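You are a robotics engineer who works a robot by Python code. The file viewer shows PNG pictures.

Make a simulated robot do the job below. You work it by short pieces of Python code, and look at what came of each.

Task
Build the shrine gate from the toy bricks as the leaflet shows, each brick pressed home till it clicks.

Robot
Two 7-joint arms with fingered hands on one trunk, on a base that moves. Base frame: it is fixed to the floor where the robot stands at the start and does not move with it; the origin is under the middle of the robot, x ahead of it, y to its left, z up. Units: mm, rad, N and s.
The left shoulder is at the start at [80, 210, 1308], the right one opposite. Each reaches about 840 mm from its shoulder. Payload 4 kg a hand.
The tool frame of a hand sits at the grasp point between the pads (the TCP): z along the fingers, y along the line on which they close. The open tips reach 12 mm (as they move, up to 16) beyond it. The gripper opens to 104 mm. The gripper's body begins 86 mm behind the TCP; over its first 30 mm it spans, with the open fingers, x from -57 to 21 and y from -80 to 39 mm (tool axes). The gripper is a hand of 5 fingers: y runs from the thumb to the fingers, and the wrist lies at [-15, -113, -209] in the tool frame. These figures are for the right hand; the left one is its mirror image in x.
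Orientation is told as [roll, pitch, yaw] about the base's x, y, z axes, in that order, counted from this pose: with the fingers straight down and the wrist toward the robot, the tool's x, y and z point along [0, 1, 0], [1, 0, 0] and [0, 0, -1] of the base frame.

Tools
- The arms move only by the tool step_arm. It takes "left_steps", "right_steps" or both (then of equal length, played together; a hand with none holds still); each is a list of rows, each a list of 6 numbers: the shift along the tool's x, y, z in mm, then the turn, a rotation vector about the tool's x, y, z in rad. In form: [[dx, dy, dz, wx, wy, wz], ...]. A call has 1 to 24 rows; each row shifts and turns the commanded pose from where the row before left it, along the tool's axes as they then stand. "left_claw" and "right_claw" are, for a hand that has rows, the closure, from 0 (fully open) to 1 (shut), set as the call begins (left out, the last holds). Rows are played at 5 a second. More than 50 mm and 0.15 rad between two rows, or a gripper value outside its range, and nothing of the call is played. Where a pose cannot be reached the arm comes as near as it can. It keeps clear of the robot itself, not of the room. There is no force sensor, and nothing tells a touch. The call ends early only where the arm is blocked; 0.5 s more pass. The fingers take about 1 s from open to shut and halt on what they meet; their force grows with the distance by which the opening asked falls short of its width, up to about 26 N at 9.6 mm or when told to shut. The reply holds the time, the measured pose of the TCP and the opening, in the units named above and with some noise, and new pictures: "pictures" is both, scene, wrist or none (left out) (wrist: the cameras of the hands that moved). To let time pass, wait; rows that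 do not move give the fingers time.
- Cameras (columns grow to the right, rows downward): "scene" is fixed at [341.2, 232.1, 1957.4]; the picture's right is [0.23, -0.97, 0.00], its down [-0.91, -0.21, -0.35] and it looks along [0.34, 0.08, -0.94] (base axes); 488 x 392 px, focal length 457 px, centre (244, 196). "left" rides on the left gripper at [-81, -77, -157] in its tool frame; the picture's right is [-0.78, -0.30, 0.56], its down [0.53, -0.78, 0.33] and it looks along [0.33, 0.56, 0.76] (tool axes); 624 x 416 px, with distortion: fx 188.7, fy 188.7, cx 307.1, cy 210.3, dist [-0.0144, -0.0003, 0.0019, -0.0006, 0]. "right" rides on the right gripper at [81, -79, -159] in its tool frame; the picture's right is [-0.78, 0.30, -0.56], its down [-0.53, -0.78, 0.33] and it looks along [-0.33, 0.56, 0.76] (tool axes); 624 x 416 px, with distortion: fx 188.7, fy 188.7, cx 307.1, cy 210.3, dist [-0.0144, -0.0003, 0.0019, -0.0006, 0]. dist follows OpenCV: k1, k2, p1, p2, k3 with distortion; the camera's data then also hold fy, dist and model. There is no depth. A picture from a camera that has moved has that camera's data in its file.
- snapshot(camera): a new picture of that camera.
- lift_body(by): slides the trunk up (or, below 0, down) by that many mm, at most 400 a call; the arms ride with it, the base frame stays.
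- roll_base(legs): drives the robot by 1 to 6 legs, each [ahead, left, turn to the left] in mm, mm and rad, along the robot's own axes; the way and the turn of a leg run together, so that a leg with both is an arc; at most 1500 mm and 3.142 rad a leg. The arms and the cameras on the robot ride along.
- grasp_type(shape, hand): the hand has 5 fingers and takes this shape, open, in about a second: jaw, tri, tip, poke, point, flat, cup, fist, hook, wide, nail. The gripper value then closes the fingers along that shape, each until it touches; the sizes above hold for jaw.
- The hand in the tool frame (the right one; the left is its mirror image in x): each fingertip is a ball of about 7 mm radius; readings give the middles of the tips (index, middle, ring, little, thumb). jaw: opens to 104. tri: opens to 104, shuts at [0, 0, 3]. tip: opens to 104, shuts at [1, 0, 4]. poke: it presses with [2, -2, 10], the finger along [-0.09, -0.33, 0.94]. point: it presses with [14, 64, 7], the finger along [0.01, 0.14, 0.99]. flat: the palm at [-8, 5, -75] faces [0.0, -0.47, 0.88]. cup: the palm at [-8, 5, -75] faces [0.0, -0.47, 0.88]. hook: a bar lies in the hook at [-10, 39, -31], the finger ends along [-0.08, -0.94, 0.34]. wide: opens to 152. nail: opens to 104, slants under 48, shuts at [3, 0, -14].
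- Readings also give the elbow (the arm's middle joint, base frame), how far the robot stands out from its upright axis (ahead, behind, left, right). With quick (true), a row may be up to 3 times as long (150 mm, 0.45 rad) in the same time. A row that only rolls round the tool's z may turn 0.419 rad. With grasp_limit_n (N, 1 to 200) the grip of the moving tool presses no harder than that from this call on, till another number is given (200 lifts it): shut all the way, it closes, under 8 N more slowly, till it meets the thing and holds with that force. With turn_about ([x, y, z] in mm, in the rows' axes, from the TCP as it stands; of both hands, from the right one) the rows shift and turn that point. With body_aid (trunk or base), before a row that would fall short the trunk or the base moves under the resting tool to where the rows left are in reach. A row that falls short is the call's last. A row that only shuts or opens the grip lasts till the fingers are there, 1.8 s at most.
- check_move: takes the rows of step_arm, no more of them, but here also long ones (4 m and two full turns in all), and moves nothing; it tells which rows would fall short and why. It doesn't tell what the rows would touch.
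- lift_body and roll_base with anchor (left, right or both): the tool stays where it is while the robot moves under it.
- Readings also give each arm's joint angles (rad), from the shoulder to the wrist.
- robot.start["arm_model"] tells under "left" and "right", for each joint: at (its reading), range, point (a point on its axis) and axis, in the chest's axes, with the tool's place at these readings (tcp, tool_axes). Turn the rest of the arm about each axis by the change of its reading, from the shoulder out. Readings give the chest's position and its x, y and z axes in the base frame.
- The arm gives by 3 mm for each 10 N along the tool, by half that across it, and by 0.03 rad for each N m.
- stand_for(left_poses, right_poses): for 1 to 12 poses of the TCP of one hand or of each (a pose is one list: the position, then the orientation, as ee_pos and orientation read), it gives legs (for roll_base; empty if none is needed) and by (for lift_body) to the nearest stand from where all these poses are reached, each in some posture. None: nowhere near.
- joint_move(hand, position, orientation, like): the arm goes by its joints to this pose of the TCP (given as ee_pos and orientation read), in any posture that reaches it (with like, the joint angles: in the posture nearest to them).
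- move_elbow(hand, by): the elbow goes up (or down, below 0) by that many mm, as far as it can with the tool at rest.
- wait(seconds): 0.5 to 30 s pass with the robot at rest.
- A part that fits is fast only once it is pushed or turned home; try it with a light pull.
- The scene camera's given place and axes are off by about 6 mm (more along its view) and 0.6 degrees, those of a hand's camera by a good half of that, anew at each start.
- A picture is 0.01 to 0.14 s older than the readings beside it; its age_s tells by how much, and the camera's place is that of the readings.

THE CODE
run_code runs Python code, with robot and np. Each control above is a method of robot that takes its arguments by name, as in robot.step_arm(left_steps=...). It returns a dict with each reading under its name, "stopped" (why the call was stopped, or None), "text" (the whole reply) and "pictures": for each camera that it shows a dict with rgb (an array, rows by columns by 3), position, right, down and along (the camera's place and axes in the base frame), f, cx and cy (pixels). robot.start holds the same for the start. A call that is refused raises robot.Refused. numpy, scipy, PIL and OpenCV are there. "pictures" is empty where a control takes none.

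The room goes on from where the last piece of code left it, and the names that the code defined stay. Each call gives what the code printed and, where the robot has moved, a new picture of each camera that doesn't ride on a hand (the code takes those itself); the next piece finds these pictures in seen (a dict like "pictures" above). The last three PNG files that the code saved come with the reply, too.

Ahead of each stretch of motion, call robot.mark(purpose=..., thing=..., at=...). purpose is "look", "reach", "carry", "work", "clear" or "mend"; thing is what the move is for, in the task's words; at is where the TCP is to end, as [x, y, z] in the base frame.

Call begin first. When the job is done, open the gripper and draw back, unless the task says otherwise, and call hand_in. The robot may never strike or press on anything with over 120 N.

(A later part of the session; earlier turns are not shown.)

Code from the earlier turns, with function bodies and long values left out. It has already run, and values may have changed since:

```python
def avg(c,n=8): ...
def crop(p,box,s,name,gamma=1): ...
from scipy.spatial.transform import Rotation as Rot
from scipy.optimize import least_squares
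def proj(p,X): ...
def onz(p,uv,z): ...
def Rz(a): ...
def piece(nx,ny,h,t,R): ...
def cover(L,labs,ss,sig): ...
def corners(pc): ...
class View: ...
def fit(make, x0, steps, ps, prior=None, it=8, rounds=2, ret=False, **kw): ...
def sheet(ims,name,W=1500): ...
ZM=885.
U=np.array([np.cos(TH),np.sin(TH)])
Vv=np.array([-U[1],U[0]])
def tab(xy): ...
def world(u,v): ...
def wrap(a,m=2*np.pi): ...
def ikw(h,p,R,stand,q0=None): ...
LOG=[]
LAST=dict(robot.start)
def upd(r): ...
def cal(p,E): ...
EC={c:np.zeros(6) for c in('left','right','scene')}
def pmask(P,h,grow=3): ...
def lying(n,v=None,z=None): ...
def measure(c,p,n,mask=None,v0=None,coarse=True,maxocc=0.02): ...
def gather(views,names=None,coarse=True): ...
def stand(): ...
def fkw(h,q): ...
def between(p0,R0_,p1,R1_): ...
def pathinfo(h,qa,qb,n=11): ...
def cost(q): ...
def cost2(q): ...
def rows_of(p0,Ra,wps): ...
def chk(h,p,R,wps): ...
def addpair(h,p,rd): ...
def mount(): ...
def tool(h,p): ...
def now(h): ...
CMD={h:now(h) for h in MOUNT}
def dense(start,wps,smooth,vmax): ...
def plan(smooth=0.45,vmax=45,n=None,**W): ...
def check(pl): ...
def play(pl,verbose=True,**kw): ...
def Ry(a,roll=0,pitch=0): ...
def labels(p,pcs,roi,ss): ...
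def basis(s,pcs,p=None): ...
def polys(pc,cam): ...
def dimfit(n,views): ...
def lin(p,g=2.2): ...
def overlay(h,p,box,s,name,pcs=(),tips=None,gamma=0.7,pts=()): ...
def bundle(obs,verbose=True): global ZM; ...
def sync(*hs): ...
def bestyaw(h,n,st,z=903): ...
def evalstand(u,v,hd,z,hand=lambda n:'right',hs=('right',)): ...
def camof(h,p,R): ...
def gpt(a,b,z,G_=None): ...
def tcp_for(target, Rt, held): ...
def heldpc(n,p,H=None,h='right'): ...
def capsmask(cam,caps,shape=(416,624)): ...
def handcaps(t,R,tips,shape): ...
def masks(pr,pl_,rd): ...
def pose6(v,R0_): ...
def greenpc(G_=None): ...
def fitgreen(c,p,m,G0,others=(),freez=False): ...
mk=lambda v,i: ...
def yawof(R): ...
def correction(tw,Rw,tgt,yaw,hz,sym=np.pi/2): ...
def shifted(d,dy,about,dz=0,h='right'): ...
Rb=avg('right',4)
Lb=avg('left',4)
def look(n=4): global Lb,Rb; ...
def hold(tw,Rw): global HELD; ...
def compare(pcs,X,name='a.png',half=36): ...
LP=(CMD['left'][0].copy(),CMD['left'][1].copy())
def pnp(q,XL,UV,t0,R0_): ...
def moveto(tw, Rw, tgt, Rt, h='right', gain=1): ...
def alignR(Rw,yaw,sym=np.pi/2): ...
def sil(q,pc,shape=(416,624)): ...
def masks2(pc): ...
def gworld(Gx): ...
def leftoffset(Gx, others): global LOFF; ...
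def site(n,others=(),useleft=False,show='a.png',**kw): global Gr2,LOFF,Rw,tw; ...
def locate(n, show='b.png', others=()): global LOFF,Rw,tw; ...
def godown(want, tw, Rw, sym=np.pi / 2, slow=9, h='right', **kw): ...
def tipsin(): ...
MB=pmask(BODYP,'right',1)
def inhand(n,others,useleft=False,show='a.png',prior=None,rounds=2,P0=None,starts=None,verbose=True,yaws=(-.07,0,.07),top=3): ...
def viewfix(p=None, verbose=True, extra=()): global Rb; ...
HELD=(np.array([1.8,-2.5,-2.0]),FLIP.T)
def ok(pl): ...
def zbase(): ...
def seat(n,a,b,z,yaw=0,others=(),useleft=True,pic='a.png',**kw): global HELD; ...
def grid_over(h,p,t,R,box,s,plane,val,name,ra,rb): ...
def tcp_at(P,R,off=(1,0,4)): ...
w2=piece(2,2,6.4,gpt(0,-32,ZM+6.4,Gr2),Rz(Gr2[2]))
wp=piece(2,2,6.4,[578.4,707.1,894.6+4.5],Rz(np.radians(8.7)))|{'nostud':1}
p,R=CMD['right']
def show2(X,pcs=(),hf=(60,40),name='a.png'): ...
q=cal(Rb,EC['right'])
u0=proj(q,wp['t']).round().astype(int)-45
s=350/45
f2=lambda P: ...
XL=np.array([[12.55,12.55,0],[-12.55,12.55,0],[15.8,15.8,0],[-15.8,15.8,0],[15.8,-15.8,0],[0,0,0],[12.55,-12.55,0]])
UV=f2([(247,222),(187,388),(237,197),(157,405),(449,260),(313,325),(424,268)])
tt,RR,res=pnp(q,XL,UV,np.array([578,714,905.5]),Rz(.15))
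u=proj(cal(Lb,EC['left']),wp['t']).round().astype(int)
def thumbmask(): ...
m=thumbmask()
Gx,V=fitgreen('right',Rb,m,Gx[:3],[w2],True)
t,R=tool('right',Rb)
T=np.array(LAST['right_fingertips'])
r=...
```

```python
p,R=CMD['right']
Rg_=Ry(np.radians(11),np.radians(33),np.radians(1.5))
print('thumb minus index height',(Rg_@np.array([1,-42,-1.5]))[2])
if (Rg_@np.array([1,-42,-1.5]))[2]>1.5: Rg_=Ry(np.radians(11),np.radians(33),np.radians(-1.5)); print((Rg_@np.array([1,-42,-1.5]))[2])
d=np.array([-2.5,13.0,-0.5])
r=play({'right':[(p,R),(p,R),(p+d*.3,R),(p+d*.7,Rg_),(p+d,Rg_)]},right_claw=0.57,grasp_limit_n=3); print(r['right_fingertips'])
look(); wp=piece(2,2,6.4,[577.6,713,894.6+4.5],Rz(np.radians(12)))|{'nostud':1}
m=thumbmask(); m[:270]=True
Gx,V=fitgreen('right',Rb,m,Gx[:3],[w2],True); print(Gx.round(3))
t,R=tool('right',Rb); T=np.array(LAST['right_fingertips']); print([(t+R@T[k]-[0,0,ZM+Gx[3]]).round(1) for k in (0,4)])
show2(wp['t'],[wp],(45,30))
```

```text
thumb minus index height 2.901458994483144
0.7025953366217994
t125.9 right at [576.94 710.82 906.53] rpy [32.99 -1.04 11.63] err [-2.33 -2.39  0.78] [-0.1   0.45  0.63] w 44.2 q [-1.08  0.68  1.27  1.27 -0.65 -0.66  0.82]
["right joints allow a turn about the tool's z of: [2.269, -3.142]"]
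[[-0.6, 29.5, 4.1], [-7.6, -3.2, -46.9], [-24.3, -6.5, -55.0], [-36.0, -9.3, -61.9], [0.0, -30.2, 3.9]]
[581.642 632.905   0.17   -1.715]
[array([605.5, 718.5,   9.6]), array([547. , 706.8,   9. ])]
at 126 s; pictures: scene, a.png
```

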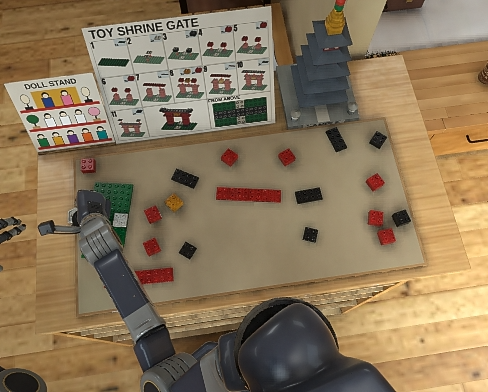

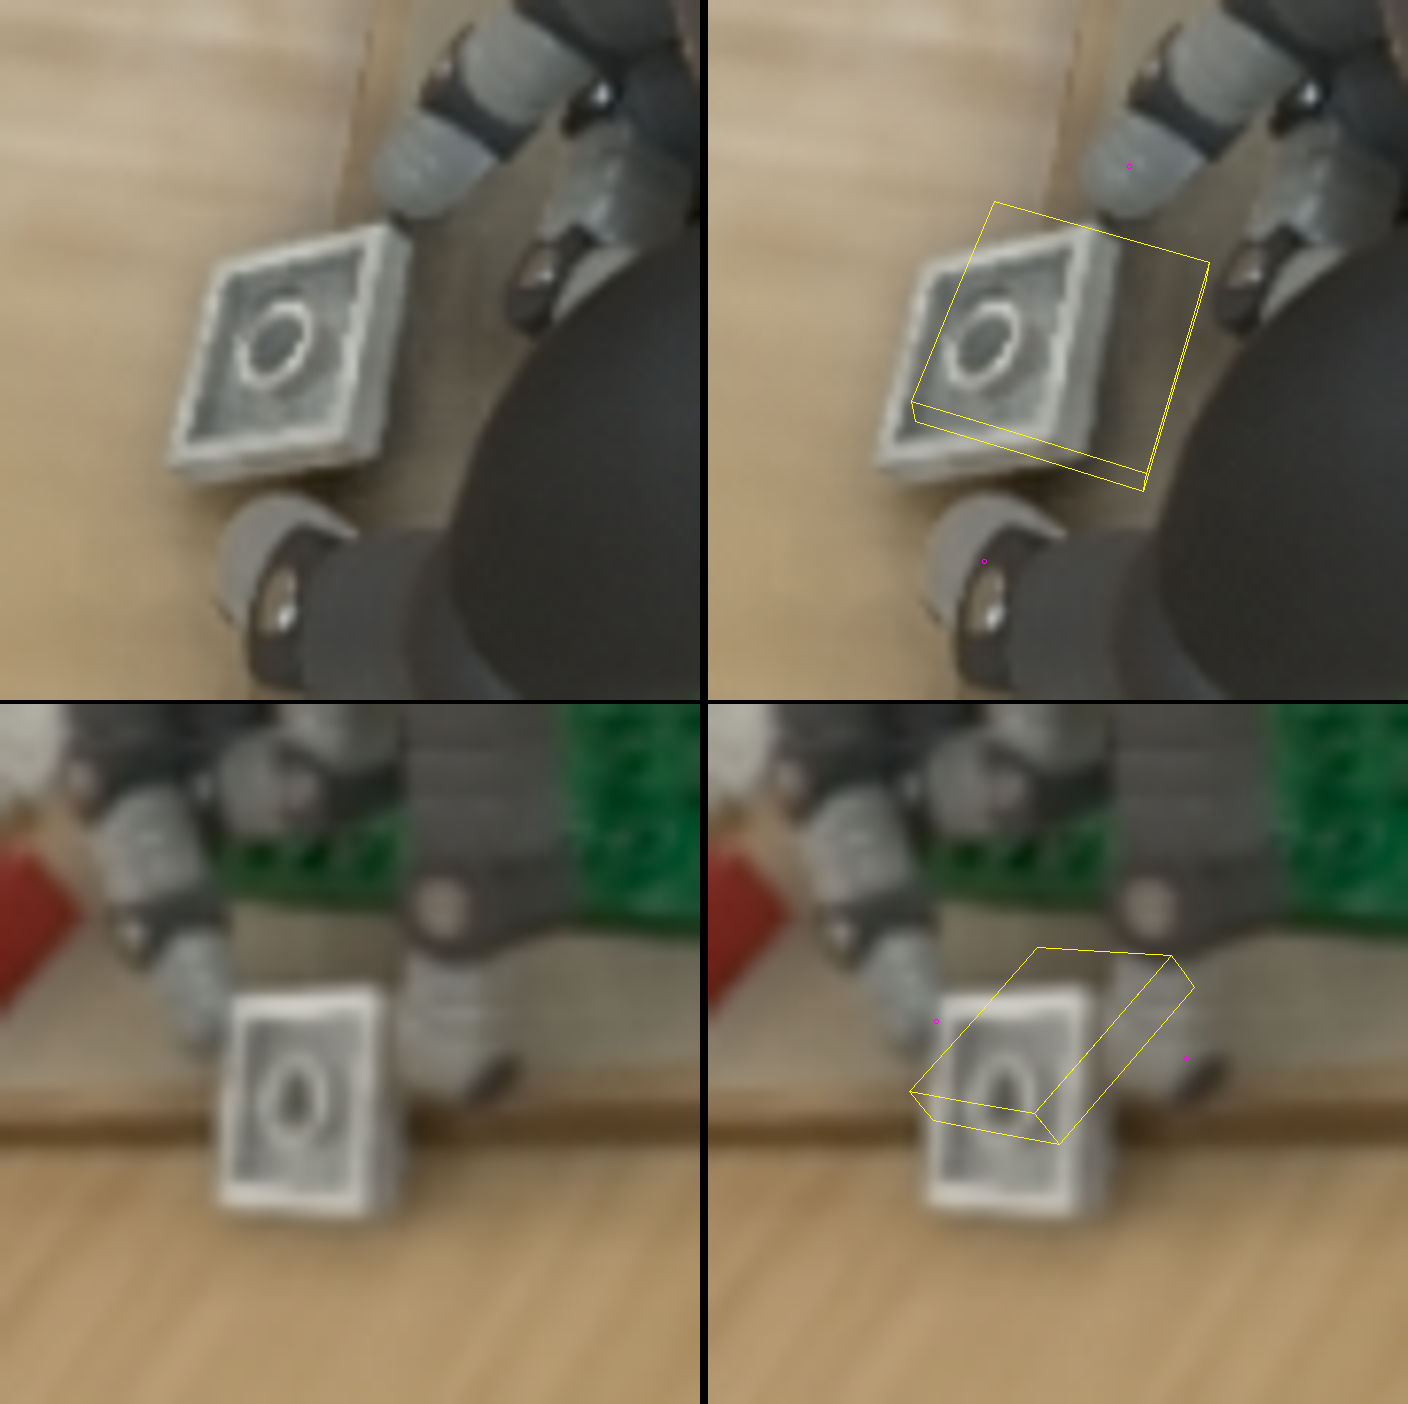

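```python
q=cal(Rb,EC['right']); u0=proj(q,wp['t']).round().astype(int)-45; s=350/45
f2=lambda P:(np.array(P,float)+.5)/s-.5+u0
ql=cal(Lb,EC['left']); u1=proj(ql,wp['t']).round().astype(int)-30; s1=350/30
f3=lambda P:(np.array(P,float)-[0,704]+.5)/s1-.5+u1
o=15.8;i_=12.55
# frame: x far, y left (down the slope), z out of the hollow side; origin on the rim plane
XL=np.array([[o,o,0],[o,-o,0],[-o,-o,0],[-o,o,0],[o,-o,-6.4],[-o,-o,-6.4],[-o,o,-6.4],[i_,i_,0],[i_,-i_,0],[-i_,-i_,0],[-i_,i_,0],[0,0,0]])
UV=f2([(215,265),(386,222),(349,447),(167,463),(411,243),(380,458),(192,482),(224,280),(364,245),(335,432),(187,445),(274,345)])
R00=Rz(.35)@Rot.from_euler('x',-.7).as_matrix()
tt,RR,res=pnp(q,XL,UV,np.array([578,722,900.]),R00); print(tt.round(1),np.degrees(Rot.from_matrix(RR).as_euler('xyz')).round(1),res)
XL2=np.array([[o,-o,0],[-o,-o,0],[-o,o,0],[o,o,0],[0,0,0]]); UV2=f3([(226,993),(385,984),(365,1217),(216,1207),(296,1098)])
def fj(v):
    R_=Rot.from_rotvec(v[3:6]).as_matrix()@RR
    return np.r_[(proj(q,XL@R_.T+v[:3])-UV).ravel(),(proj(ql,XL2@R_.T+v[:3]+v[6:9])-UV2).ravel(),v[6:9]/6]
sj=least_squares(fj,np.r_[tt,0,0,0,0,0,0]); tt2=sj.x[:3]; RR2=Rot.from_rotvec(sj.x[3:6]).as_matrix()@RR
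print(tt2.round(1),np.degrees(Rot.from_matrix(RR2).as_euler('xyz')).round(1),sj.x[6:].round(1),sj.fun.round(1))
zm=ZM+Gx[3]
for nm,Xs in (('rim',XL[:4]),('top',XL[:4]-[0,0,6.4]),('studs',np.array([[a,b,-10.9] for a in(8,-8) for b in (12.7,3.3,-3.3,-12.7)]))):
    P=Xs@RR2.T+tt2; print(nm,[np.r_[tab(p),p[2]-zm].round(1).tolist() for p in P])
t,R=tool('right',Rb); print([(RR2.T@(t+R@T[k]-tt2)).round(1) for k in (0,4)])
print('edge', [tab(onz(q,f2(P),zm)).round(1) for P in ((340,190),(372,25))])
```

```text
[572.9 723.1 898.7] [-36.9  -1.7  21.4] [-0.3 -0.5 -0.1  0.1  0.1 -0.3 -0.3  0.6  0.1  0.1 -0.1  0.6  0.5  0.3  0.1 -0.3 -0.1  0.4 -0.2 -1.2  0.1 -0.3  0.2  0. ]
[572.5 722.9 899.7] [-37.5  -1.8  21.3] [0.5 1.6 3. ] [-0.2 -0.5 -0.1  0.   0.  -0.2 -0.3  0.8  0.1  0.  -0.1  0.7  0.5  0.4  0.1 -0.3 -0.2  0.3 -0.3 -1.1  0.1 -0.2  0.2  0.   0.5  0.2  0.1  0.3 -0.1 -0.4 -0.3 -0.4 -0.   0.2  0.1  0.3  0.5]
rim [[249.1, 433.8, -3.1], [248.4, 408.7, 16.1], [216.8, 408.8, 15.2], [217.6, 433.9, -4.1]]
top [[249.3, 429.9, -8.1], [248.6, 404.8, 11.1], [217.0, 404.9, 10.1], [217.7, 430.0, -9.1]]
studs [[241.5, 424.7, -10.1], [241.3, 417.3, -4.4], [241.2, 412.0, -0.4], [240.9, 404.6, 5.4], [225.5, 424.8, -10.6], [225.3, 417.3, -4.9], [225.2, 412.1, -0.9], [225.0, 404.6, 4.9]]
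[array([ 29.3, -14.4,  -7.7]), array([-29.5,  -6.9,  -0.4])]
edge [array([262.2, 417. ]), array([294.1, 416.6])]
at 126 s; pictures: none, as the robot has not moved
```

```python
t,R=tool('right',Rb); dcmd=CMD['right'][0]-t; zm=ZM+Gx[3]; IDX=np.array([-0.3,29.5,4.0])
dRc=CMD['right'][1]@R.T
Rp=Ry(np.radians(18),np.radians(28),np.radians(12))
def ix(u,v,z,R_=None): R_=Rp if R_ is None else R_; return np.r_[world(u,v),zm+z]-R_@IDX+dcmd
print(np.r_[tab(t+R@IDX),(t+R@IDX)[2]-zm].round(1), 'thumb rel',(Rp@np.array([0,-60,0])).round(1))
Rm=Ry(np.radians(14),np.radians(31),np.radians(6))
pl=plan(right=[(ix(260,394,11,Rm),Rm,14),(ix(232,392.5,9.3),Rp,14)],smooth=0.35); print(ok(pl),len(pl['right']))
print(robot.check_move(right_steps=rows_of(*CMD['right'],[pl['right'][-1],(ix(232,442,17),Rp)]))['text'])
robot.mark(purpose='mend',thing='white 2x2 plate: tip it right side up',at=ix(232,442,17).round().tolist())
r=play(pl); print(r['right_fingertips'])
look(); m=thumbmask(); m[:290]=True
Gx,V=fitgreen('right',Rb,m,Gx[:3],[w2],True); print(Gx.round(3))
wl=piece(2,2,6.4,tt2-RR2[:,2]*6.4,RR2)|{'nostud':1}
t,R=tool('right',Rb); print([np.r_[tab(t+R@k),(t+R@k)[2]-ZM-Gx[3]].round(1) for k in np.array(r['right_fingertips'])[[0,4]]])
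show2(tt2,[wl],(45,30))
```

```text
[262.2 405.3   9.9] thumb rel [-55.8 -18.1  12.5]
every row is in reach 5
every row is in reach
right fingertips at the last pose, as now bent (base frame): [[565.0, 743.0, 909.0], [553.0, 706.0, 956.0], [554.0, 688.0, 956.0], [557.0, 674.0, 957.0], [510.0, 725.0, 922.0]]
t127.2 right at [557.84 685.51 913.98] rpy [28.14 11.59 17.86] err [-0.37 -2.37  2.04] [ 0.26 -0.35 -0.17] w 44.3 q [-0.99  0.73  1.23  1.34 -0.48 -1.02  0.57]
["right joints allow a turn about the tool's z of: [1.745, -2.443]"]
[[-0.6, 29.5, 4.1], [-7.6, -3.2, -46.9], [-24.3, -6.5, -55.0], [-36.0, -9.3, -61.9], [0.0, -30.2, 3.9]]
[582.526 631.227   0.167  -0.699]
[array([233.8, 391.5,   9.5]), array([175.6, 395.7,  22. ])]
at 127 s; pictures: scene, a.png
```

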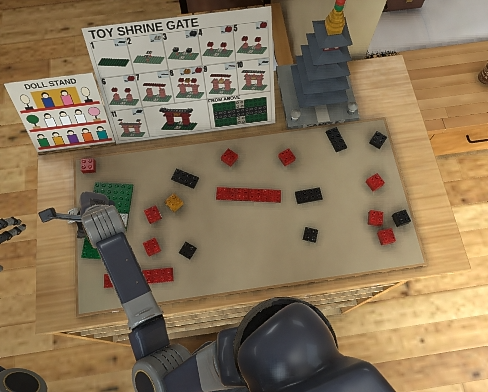

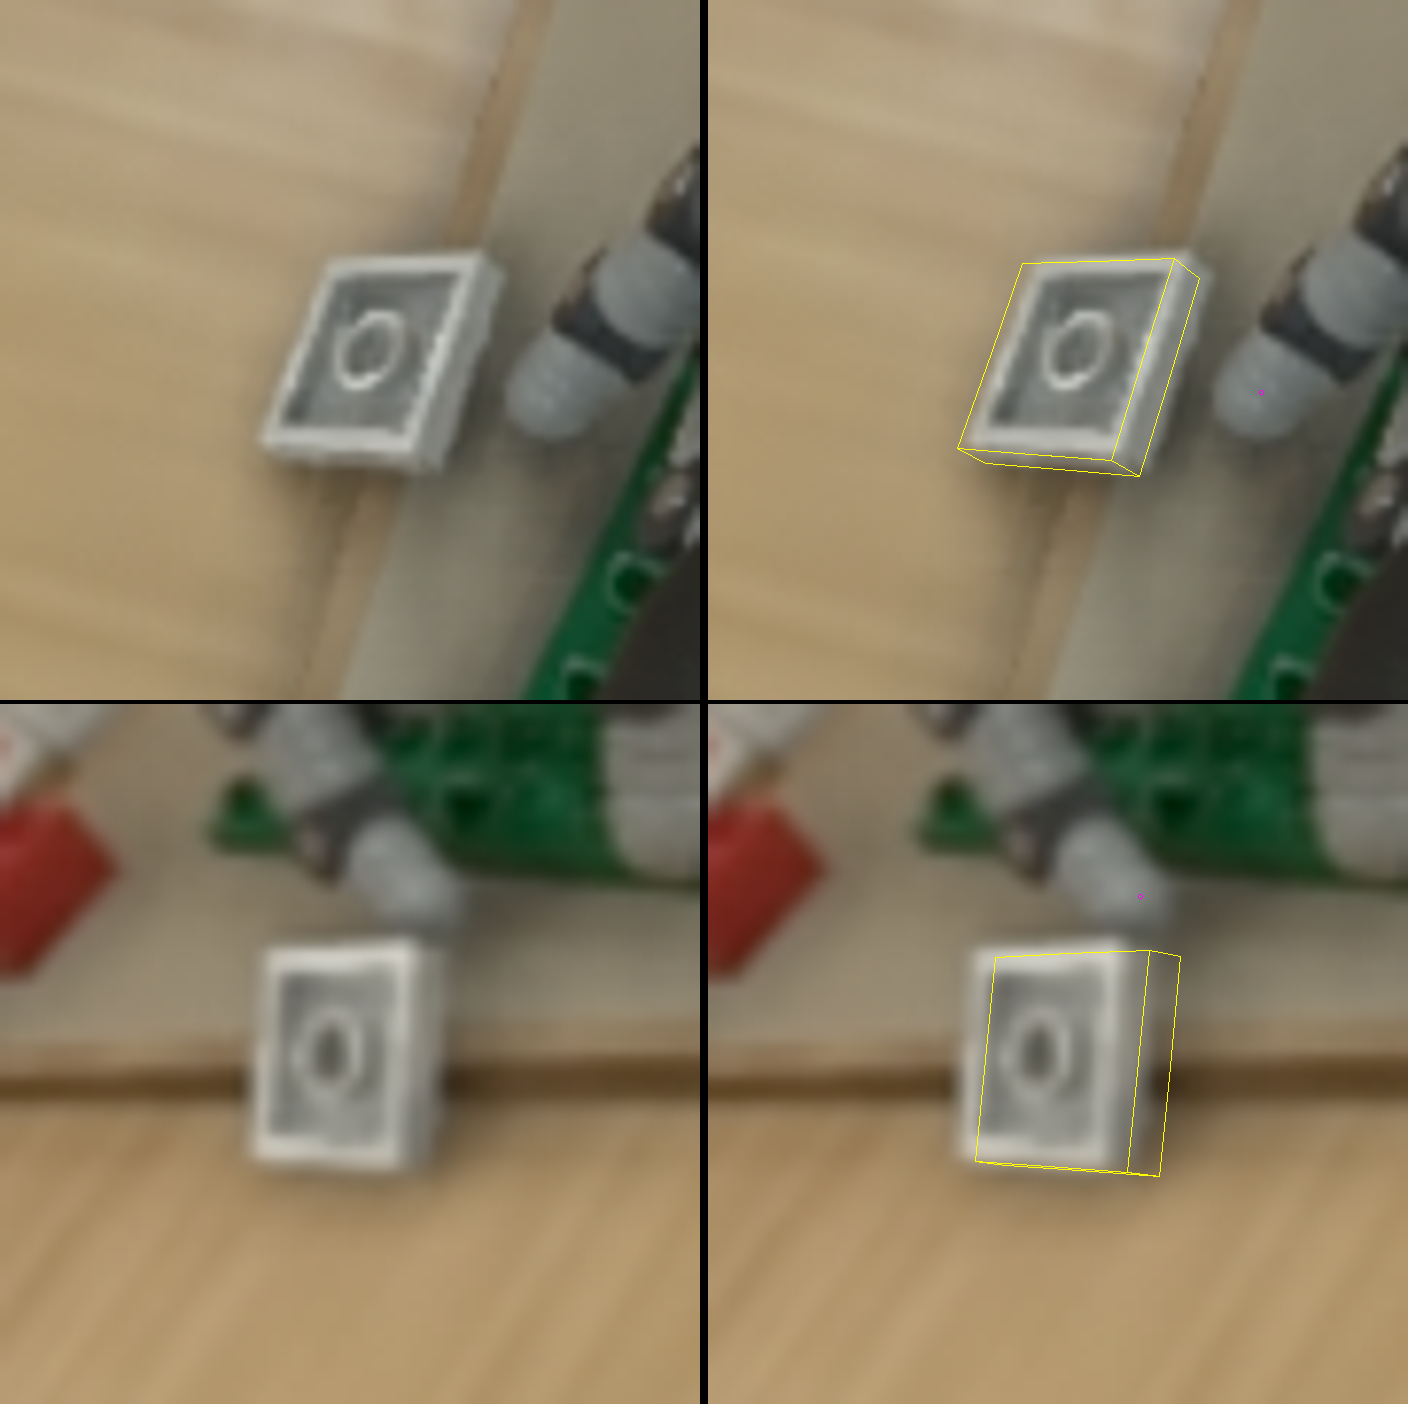

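```python
pl=plan(right=[(ix(230.6,397.6,7.6),Rp,4),(ix(230.6,404.4,11.2),Rp,4),(ix(230.6,412,14.6),Rp,4)],smooth=0.25)
r=play(pl); look(); show2(tt2,[],(45,30))
```

```text
t128.9 right at [548.9  704.4  916.96] rpy [28.06 12.06 18.04] err [-0.87 -1.11 -0.29] [0.03 0.07 0.03] w 43.6 q [-0.98  0.78  1.23  1.29 -0.54 -1.01  0.6 ]
["right joints allow a turn about the tool's z of: [1.571, -2.443]"]
at 129 s; pictures: scene, a.png
```

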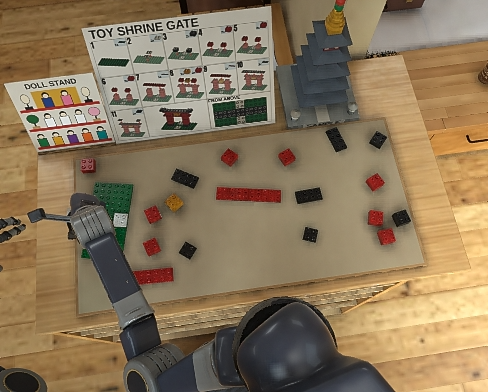

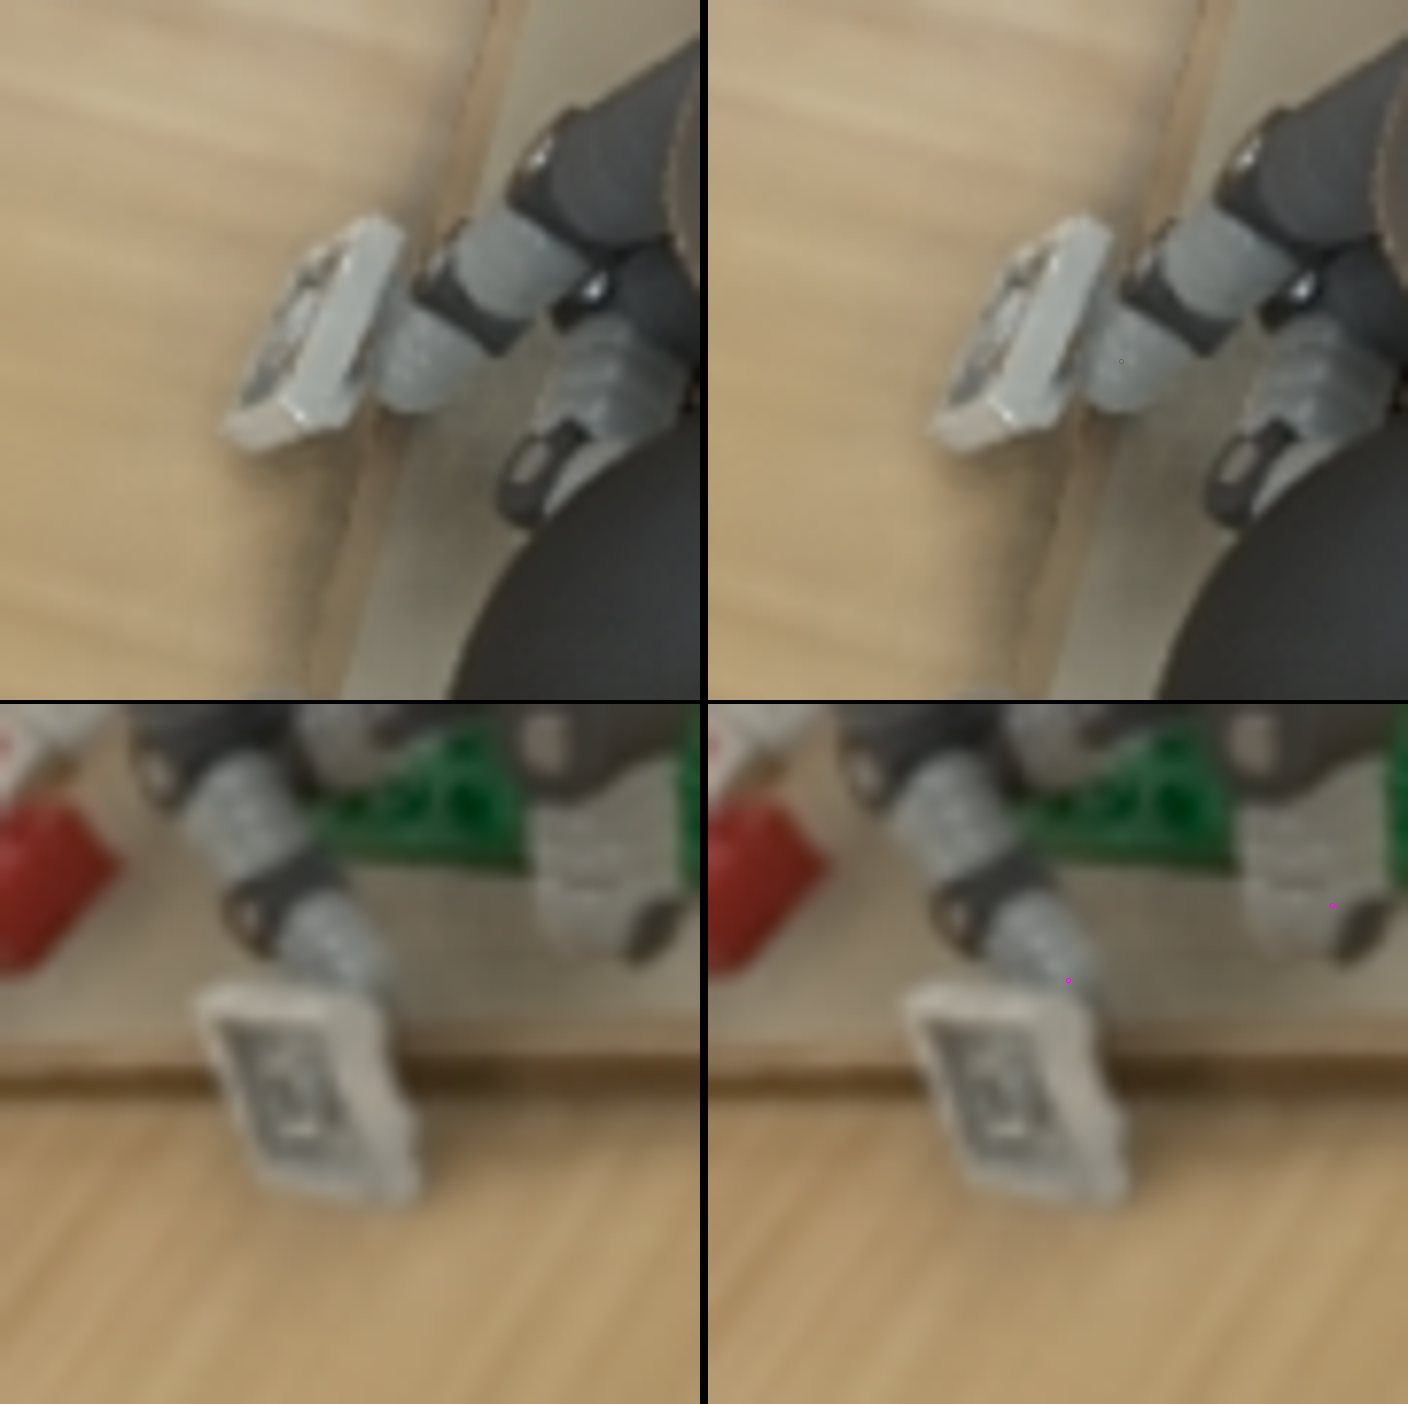

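```python
pl=plan(right=[(ix(230.6,422,16.8),Rp,5),(ix(230.6,437,17.5),Rp,5)],smooth=0.25)
r=play(pl); look(); show2(np.r_[world(233,445),zm-7],[],(60,40))
```

```text
t130.4 right at [539.16 725.73 920.83] rpy [28.08 12.1  18.02] err [-1.45 -3.04  0.69] [ 0.05  0.12 -0.  ] w 43.6 q [-0.97  0.83  1.2   1.22 -0.6  -0.98  0.66]
["right joints allow a turn about the tool's z of: [1.396, -2.269]"]
at 130 s; pictures: scene, a.png
```

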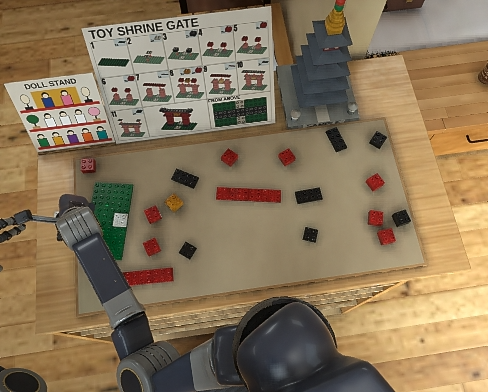

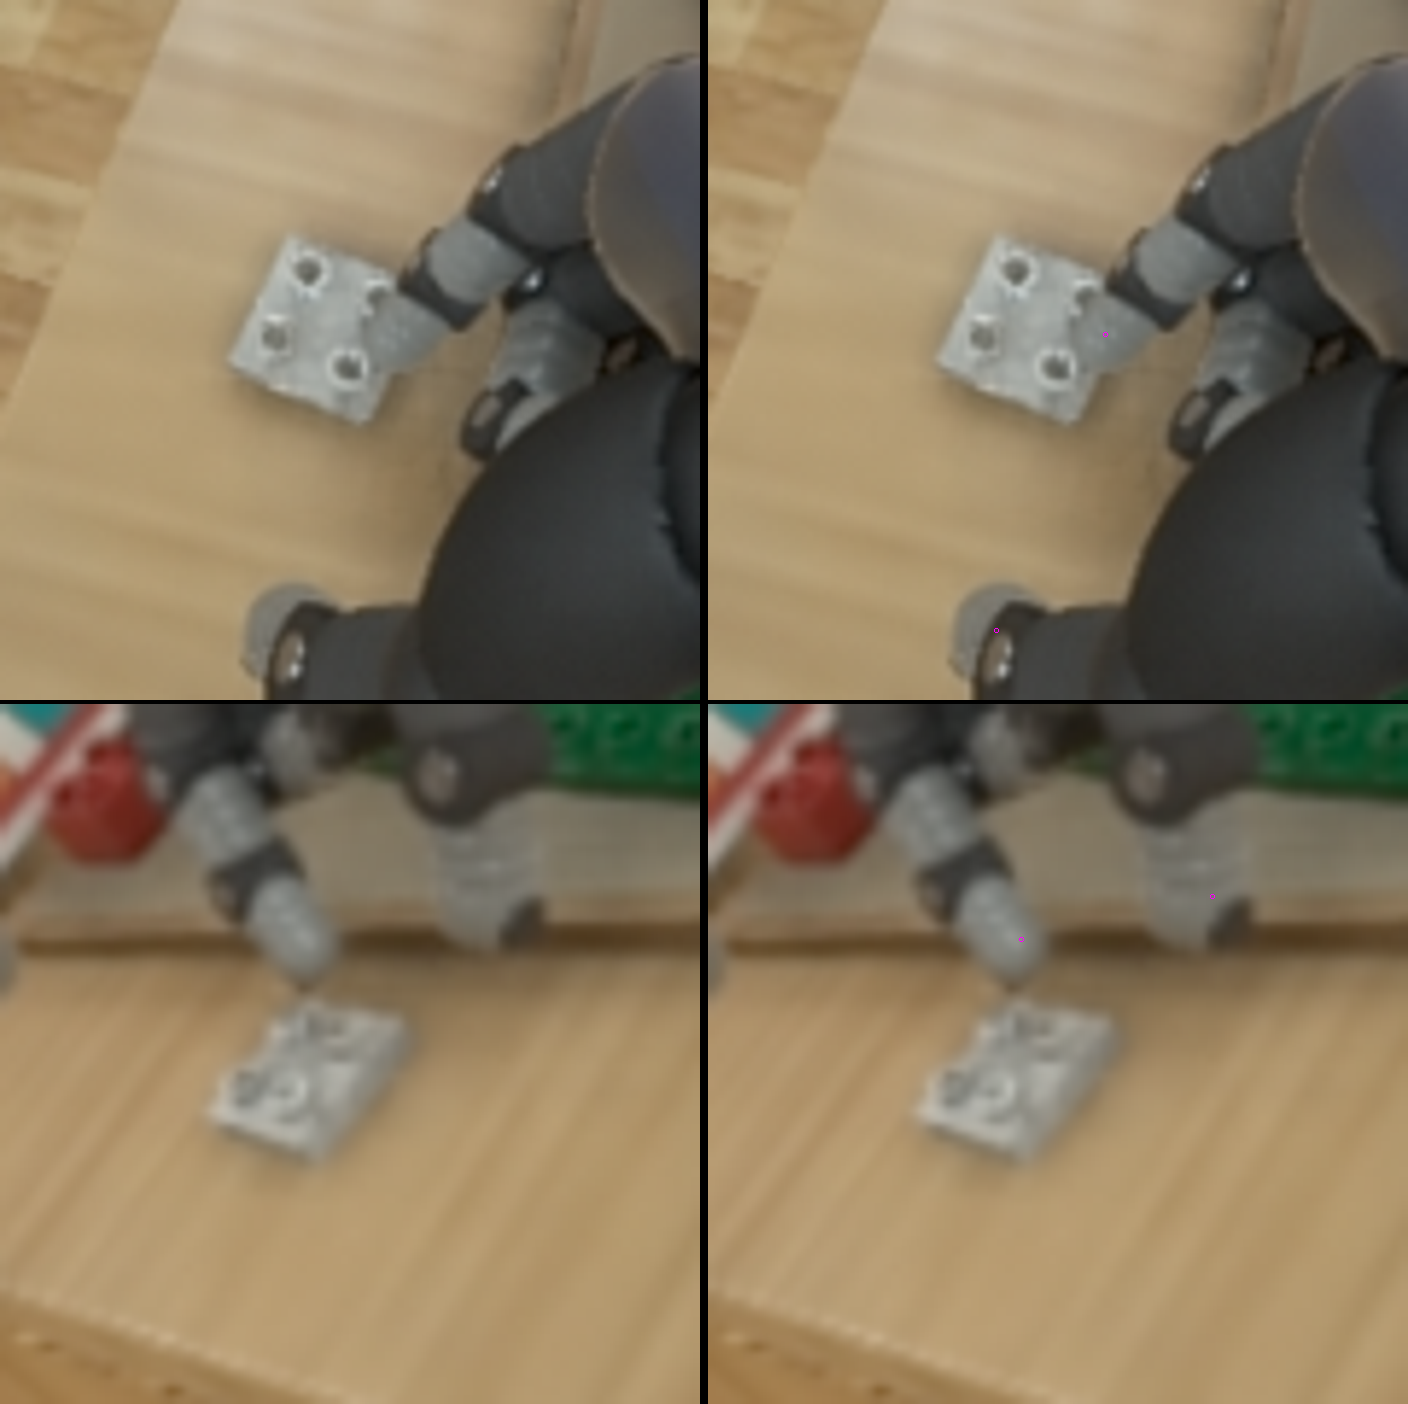

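```python
q=cal(Rb,EC['right']); X=np.r_[world(233,445),zm-7]; u0=proj(q,X).round().astype(int)-60; s=350/60
f2=lambda P:(np.array(P,float)+.5)/s-.5+u0
m=thumbmask(); m[:270]=True
Gx,V=fitgreen('right',Rb,m,Gx[:3],[w2],True); print(Gx.round(3))
XL=np.array([[15.8,15.8,6.4],[-15.8,15.8,6.4],[-15.8,-15.8,6.4],[8,8,10.9],[-8,8,10.9],[-8,-8,10.9]]); UV=f2([(292,233),(229,355),(362,413),(310,270),(275,335),(349,367)])
for z in (ZM+Gx[3]-10,):
    sl=least_squares(lambda v:(proj(q,XL@Rz(v[2]).T+[v[0],v[1],z])-UV).ravel(),[560,750,.3]); print(sl.x.round(3),sl.fun.round(1),tab(sl.x))
print(pnp(q,XL,UV,np.r_[sl.x[:2],z],Rz(sl.x[2]))[0]-[0,0,ZM+Gx[3]])
w1=sl.x.copy(); zt=ZM+Gx[3]-10
t,R=tool('right',Rb); dcmd=CMD['right'][0]-t
Rg_=Ry(w1[2]); pg=np.r_[w1[:2],zt]-Rg_@[2.5,-.7,-7]+dcmd
LP2=(LP[0]+np.r_[Vv*90-U*50,0],LP[1])
print('cam',tab(pg+Rg_@[85,-86,-169]),(pg+Rg_@[85,-86,-169])[2]-ZM)
for P in (LP,LP2):
    print([np.r_[tab(P[0]+P[1]@np.array(v)),(P[0]+P[1]@np.array(v))[2]-ZM].round() for v in ([0,58,4],[0,60,-40],[0,30,-85],[-20,-20,-130],[15,-113,-209],[-85,-86,-169])])
pl=plan(right=[(pg+[0,0,26],Rg_)],left=[LP2]); print(check(pl),len(pl['right']))
```

```text
[582.27  631.689   0.17   -0.352]
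[564.583 751.939   0.221] [ 0.1 -0.3 -0.4  0.4  0.6  1.  -0.1 -0.4  0.2 -0.3 -0.4 -0.5] [236.29733567 451.24606964]
[567.38361196 754.98890905 -20.48917689]
cam [167.14744479 548.16818046] 150.96251458326435
[array([199., 510.,  79.]), array([185., 523., 118.]), array([149., 555., 144.]), array([ 87., 584., 159.]), array([ 22., 690., 184.]), array([-13., 587., 162.])]
[array([149., 600.,  79.]), array([135., 613., 118.]), array([ 99., 645., 144.]), array([ 37., 674., 159.]), array([-28., 780., 184.]), array([-63., 677., 162.])]
every row is in reach
left fingertips at the last pose, as now bent (base frame): [[425.0, 850.0, 976.0], [433.0, 866.0, 977.0], [358.0, 911.0, 997.0], [358.0, 924.0, 1001.0], [331.0, 895.0, 921.0]]
right fingertips at the last pose, as now bent (base frame): [[594.0, 758.0, 898.0], [565.0, 743.0, 949.0], [565.0, 726.0, 957.0], [565.0, 714.0, 964.0], [537.0, 745.0, 899.0]] 6
at 130 s; pictures: scene
```

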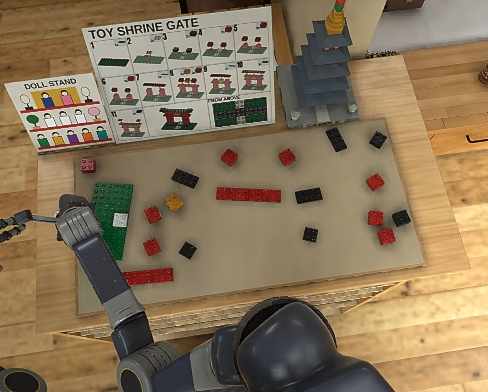

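```python
robot.mark(purpose='reach',thing='white 2x2 plate',at=pg.round().tolist())
r=upd(robot.grasp_type(shape='nail',hand='right'))
pl=plan(right=[(pg+[0,0,16],Rg_)],left=[LP2],n=7)
r=play(pl,right_claw=0.6,grasp_limit_n=3); print(r['right_fingertips'])
look(); m=thumbmask(); m[:270]=True
Gx,V=fitgreen('right',Rb,m,Gx[:3],[w2],True); print(Gx.round(3))
zt=ZM+Gx[3]-10
LOFF=np.zeros(3); P0=piece(2,2,6.4,[w1[0],w1[1],zt],Rz(w1[2]))
tw,Rw=inhand('white1',[],show='b.png',P0=P0,prior=[3,3,.5,.002,.002,.05],starts=[(a,b,0) for a in(-2,0,2) for b in(-2,0,2)])
hold(tw,Rw); print('in tool',HELD[0].round(2)); tipsin()
show2(tw,[piece(2,2,6.4,tw,Rw)],(45,25))
```

```text
t133.3 right at [566.06 750.8  893.6 ] rpy [-0.   -0.07 12.95] err [-1.2  -1.9   0.23] [ 0.01 -0.07  0.3 ] w 42.7 q [-0.72  1.02  0.87  0.54 -1.32 -1.08  1.18]
t133.3 left at [381.99 876.06 951.32] rpy [ -0.26 -28.57 -20.22] err [ 2.23 -0.6   1.32] [-0.19  0.15  0.16] w 103.1 q [ 0.25  0.99  0.54  0.41  0.67 -1.61 -1.83]
["left joints allow a turn about the tool's z of: [0.175, -3.665]", "right joints allow a turn about the tool's z of: [0.175, -1.92]"]
[[1.3, 27.9, -13.6], [-7.6, -3.2, -46.9], [-24.3, -6.9, -55.4], [-36.0, -9.3, -61.9], [1.0, -29.2, -15.9]]
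[582.508 631.362   0.172   1.06 ]
white1 at [564.5  750.7  885.91] normal [ 0. -0.] yaw 14.58 moved [-0.09 -1.23 -0.56] [0.  0.  1.9] rms [7.5] sd [0.22 0.14 0.34] [381, 376, 381]
in tool [ 0.26 -1.56  7.69]
tips in piece [array([29.4,  0.2, 21.3]), array([-27.6,   1.5,  23.5])]
at 133 s; pictures: scene, b.png, a.png
```

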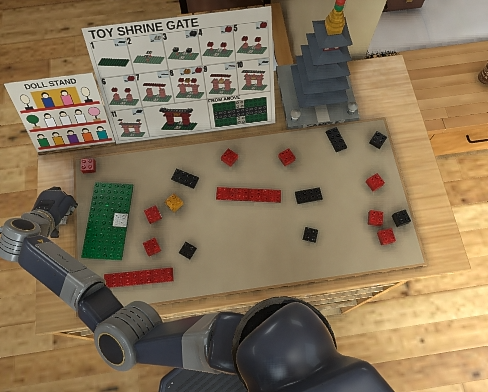

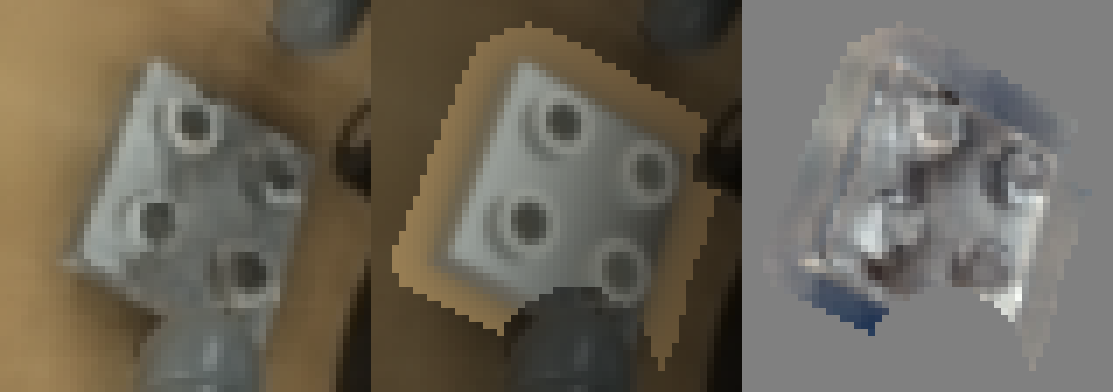

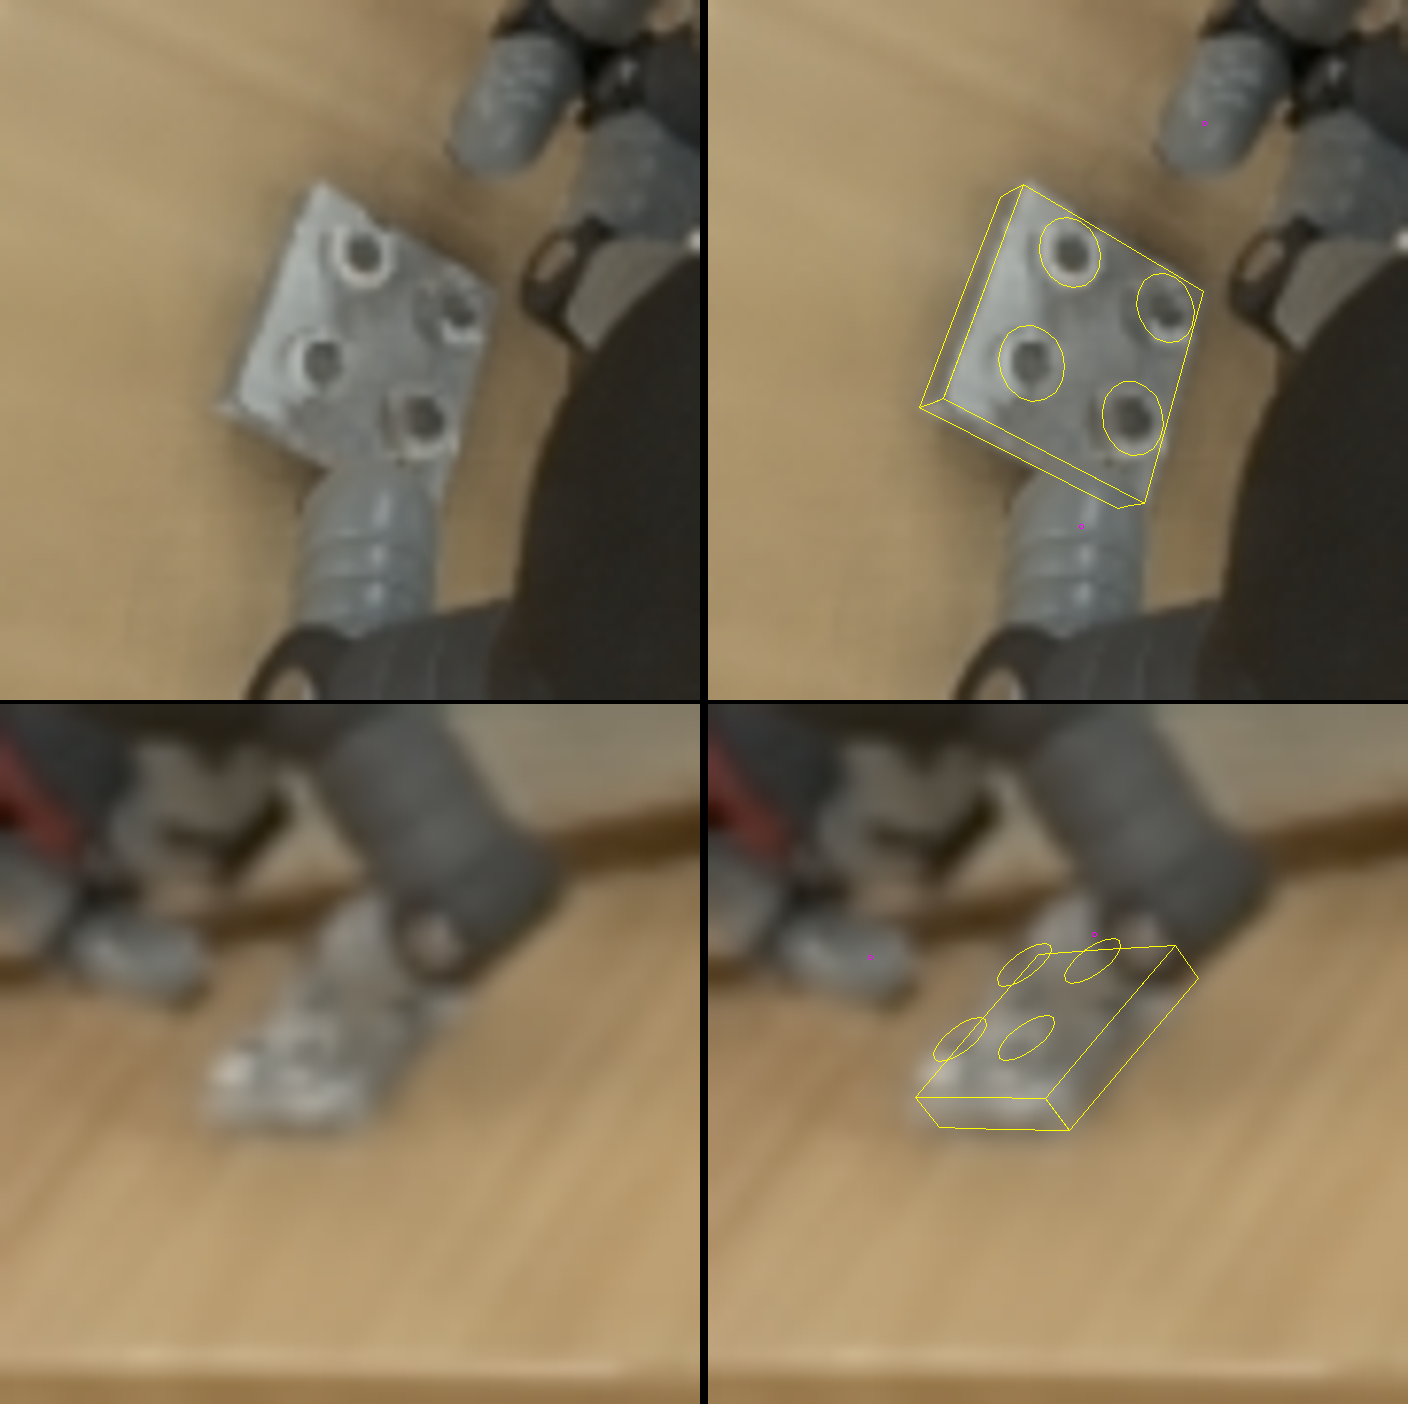

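```python
r=godown((2.0,-0.7,-7.2),tw,Rw)
p,R=CMD['right']
r=play({'right':[(p,R)]*3},right_claw=0.785,grasp_limit_n=3); print(r['right_fingertips'])
look(); LOFF=np.zeros(3); HELD=(np.array([2,-.7,-7.2]),HELD[1])
tw,Rw=inhand('white1',[],show='b.png'); hold(tw,Rw); print(HELD[0].round(1)); tipsin()
show2(tw,[piece(2,2,6.4,tw,Rw)],(45,25))
```

```text
t134.2 right at [565.87 751.41 879.3 ] rpy [-0.03 -0.19 14.33] err [-1.01  0.56  0.82] [ 0.02 -0.19  0.05] w 43.2 q [-0.7   1.    0.86  0.51 -1.32 -1.04  1.2 ]
["right joints allow a turn about the tool's z of: [0.175, -1.92]"]
t135.3 right at [565.01 750.21 878.83] rpy [-0.09 -0.08 14.24] err [-1.87 -0.64  0.35] [-0.07 -0.1  -0.04] w 30.4 q [-0.7   1.    0.86  0.51 -1.32 -1.04  1.2 ]
["right joints allow a turn about the tool's z of: [0.175, -1.92]"]
[[1.3, 20.1, -15.1], [-7.9, -2.4, -49.9], [-24.9, -6.6, -58.7], [-36.4, -7.8, -64.4], [1.7, -23.9, -15.3]]
white1 at [562.96 749.99 888.51] normal [-2.8  6.6] yaw 15.75 moved [-0.87 -2.    2.49] [-6.5 -2.8 -0.1] rms [7.7] sd [0.4  0.25 0.57] [254, 258, 277]
[ 0.3 -2.  -9.7]
tips in piece [array([22.2, -0.2,  5.1]), array([-21.7,   1.3,   6.1])]
at 135 s; pictures: scene, b.png, a.png
```

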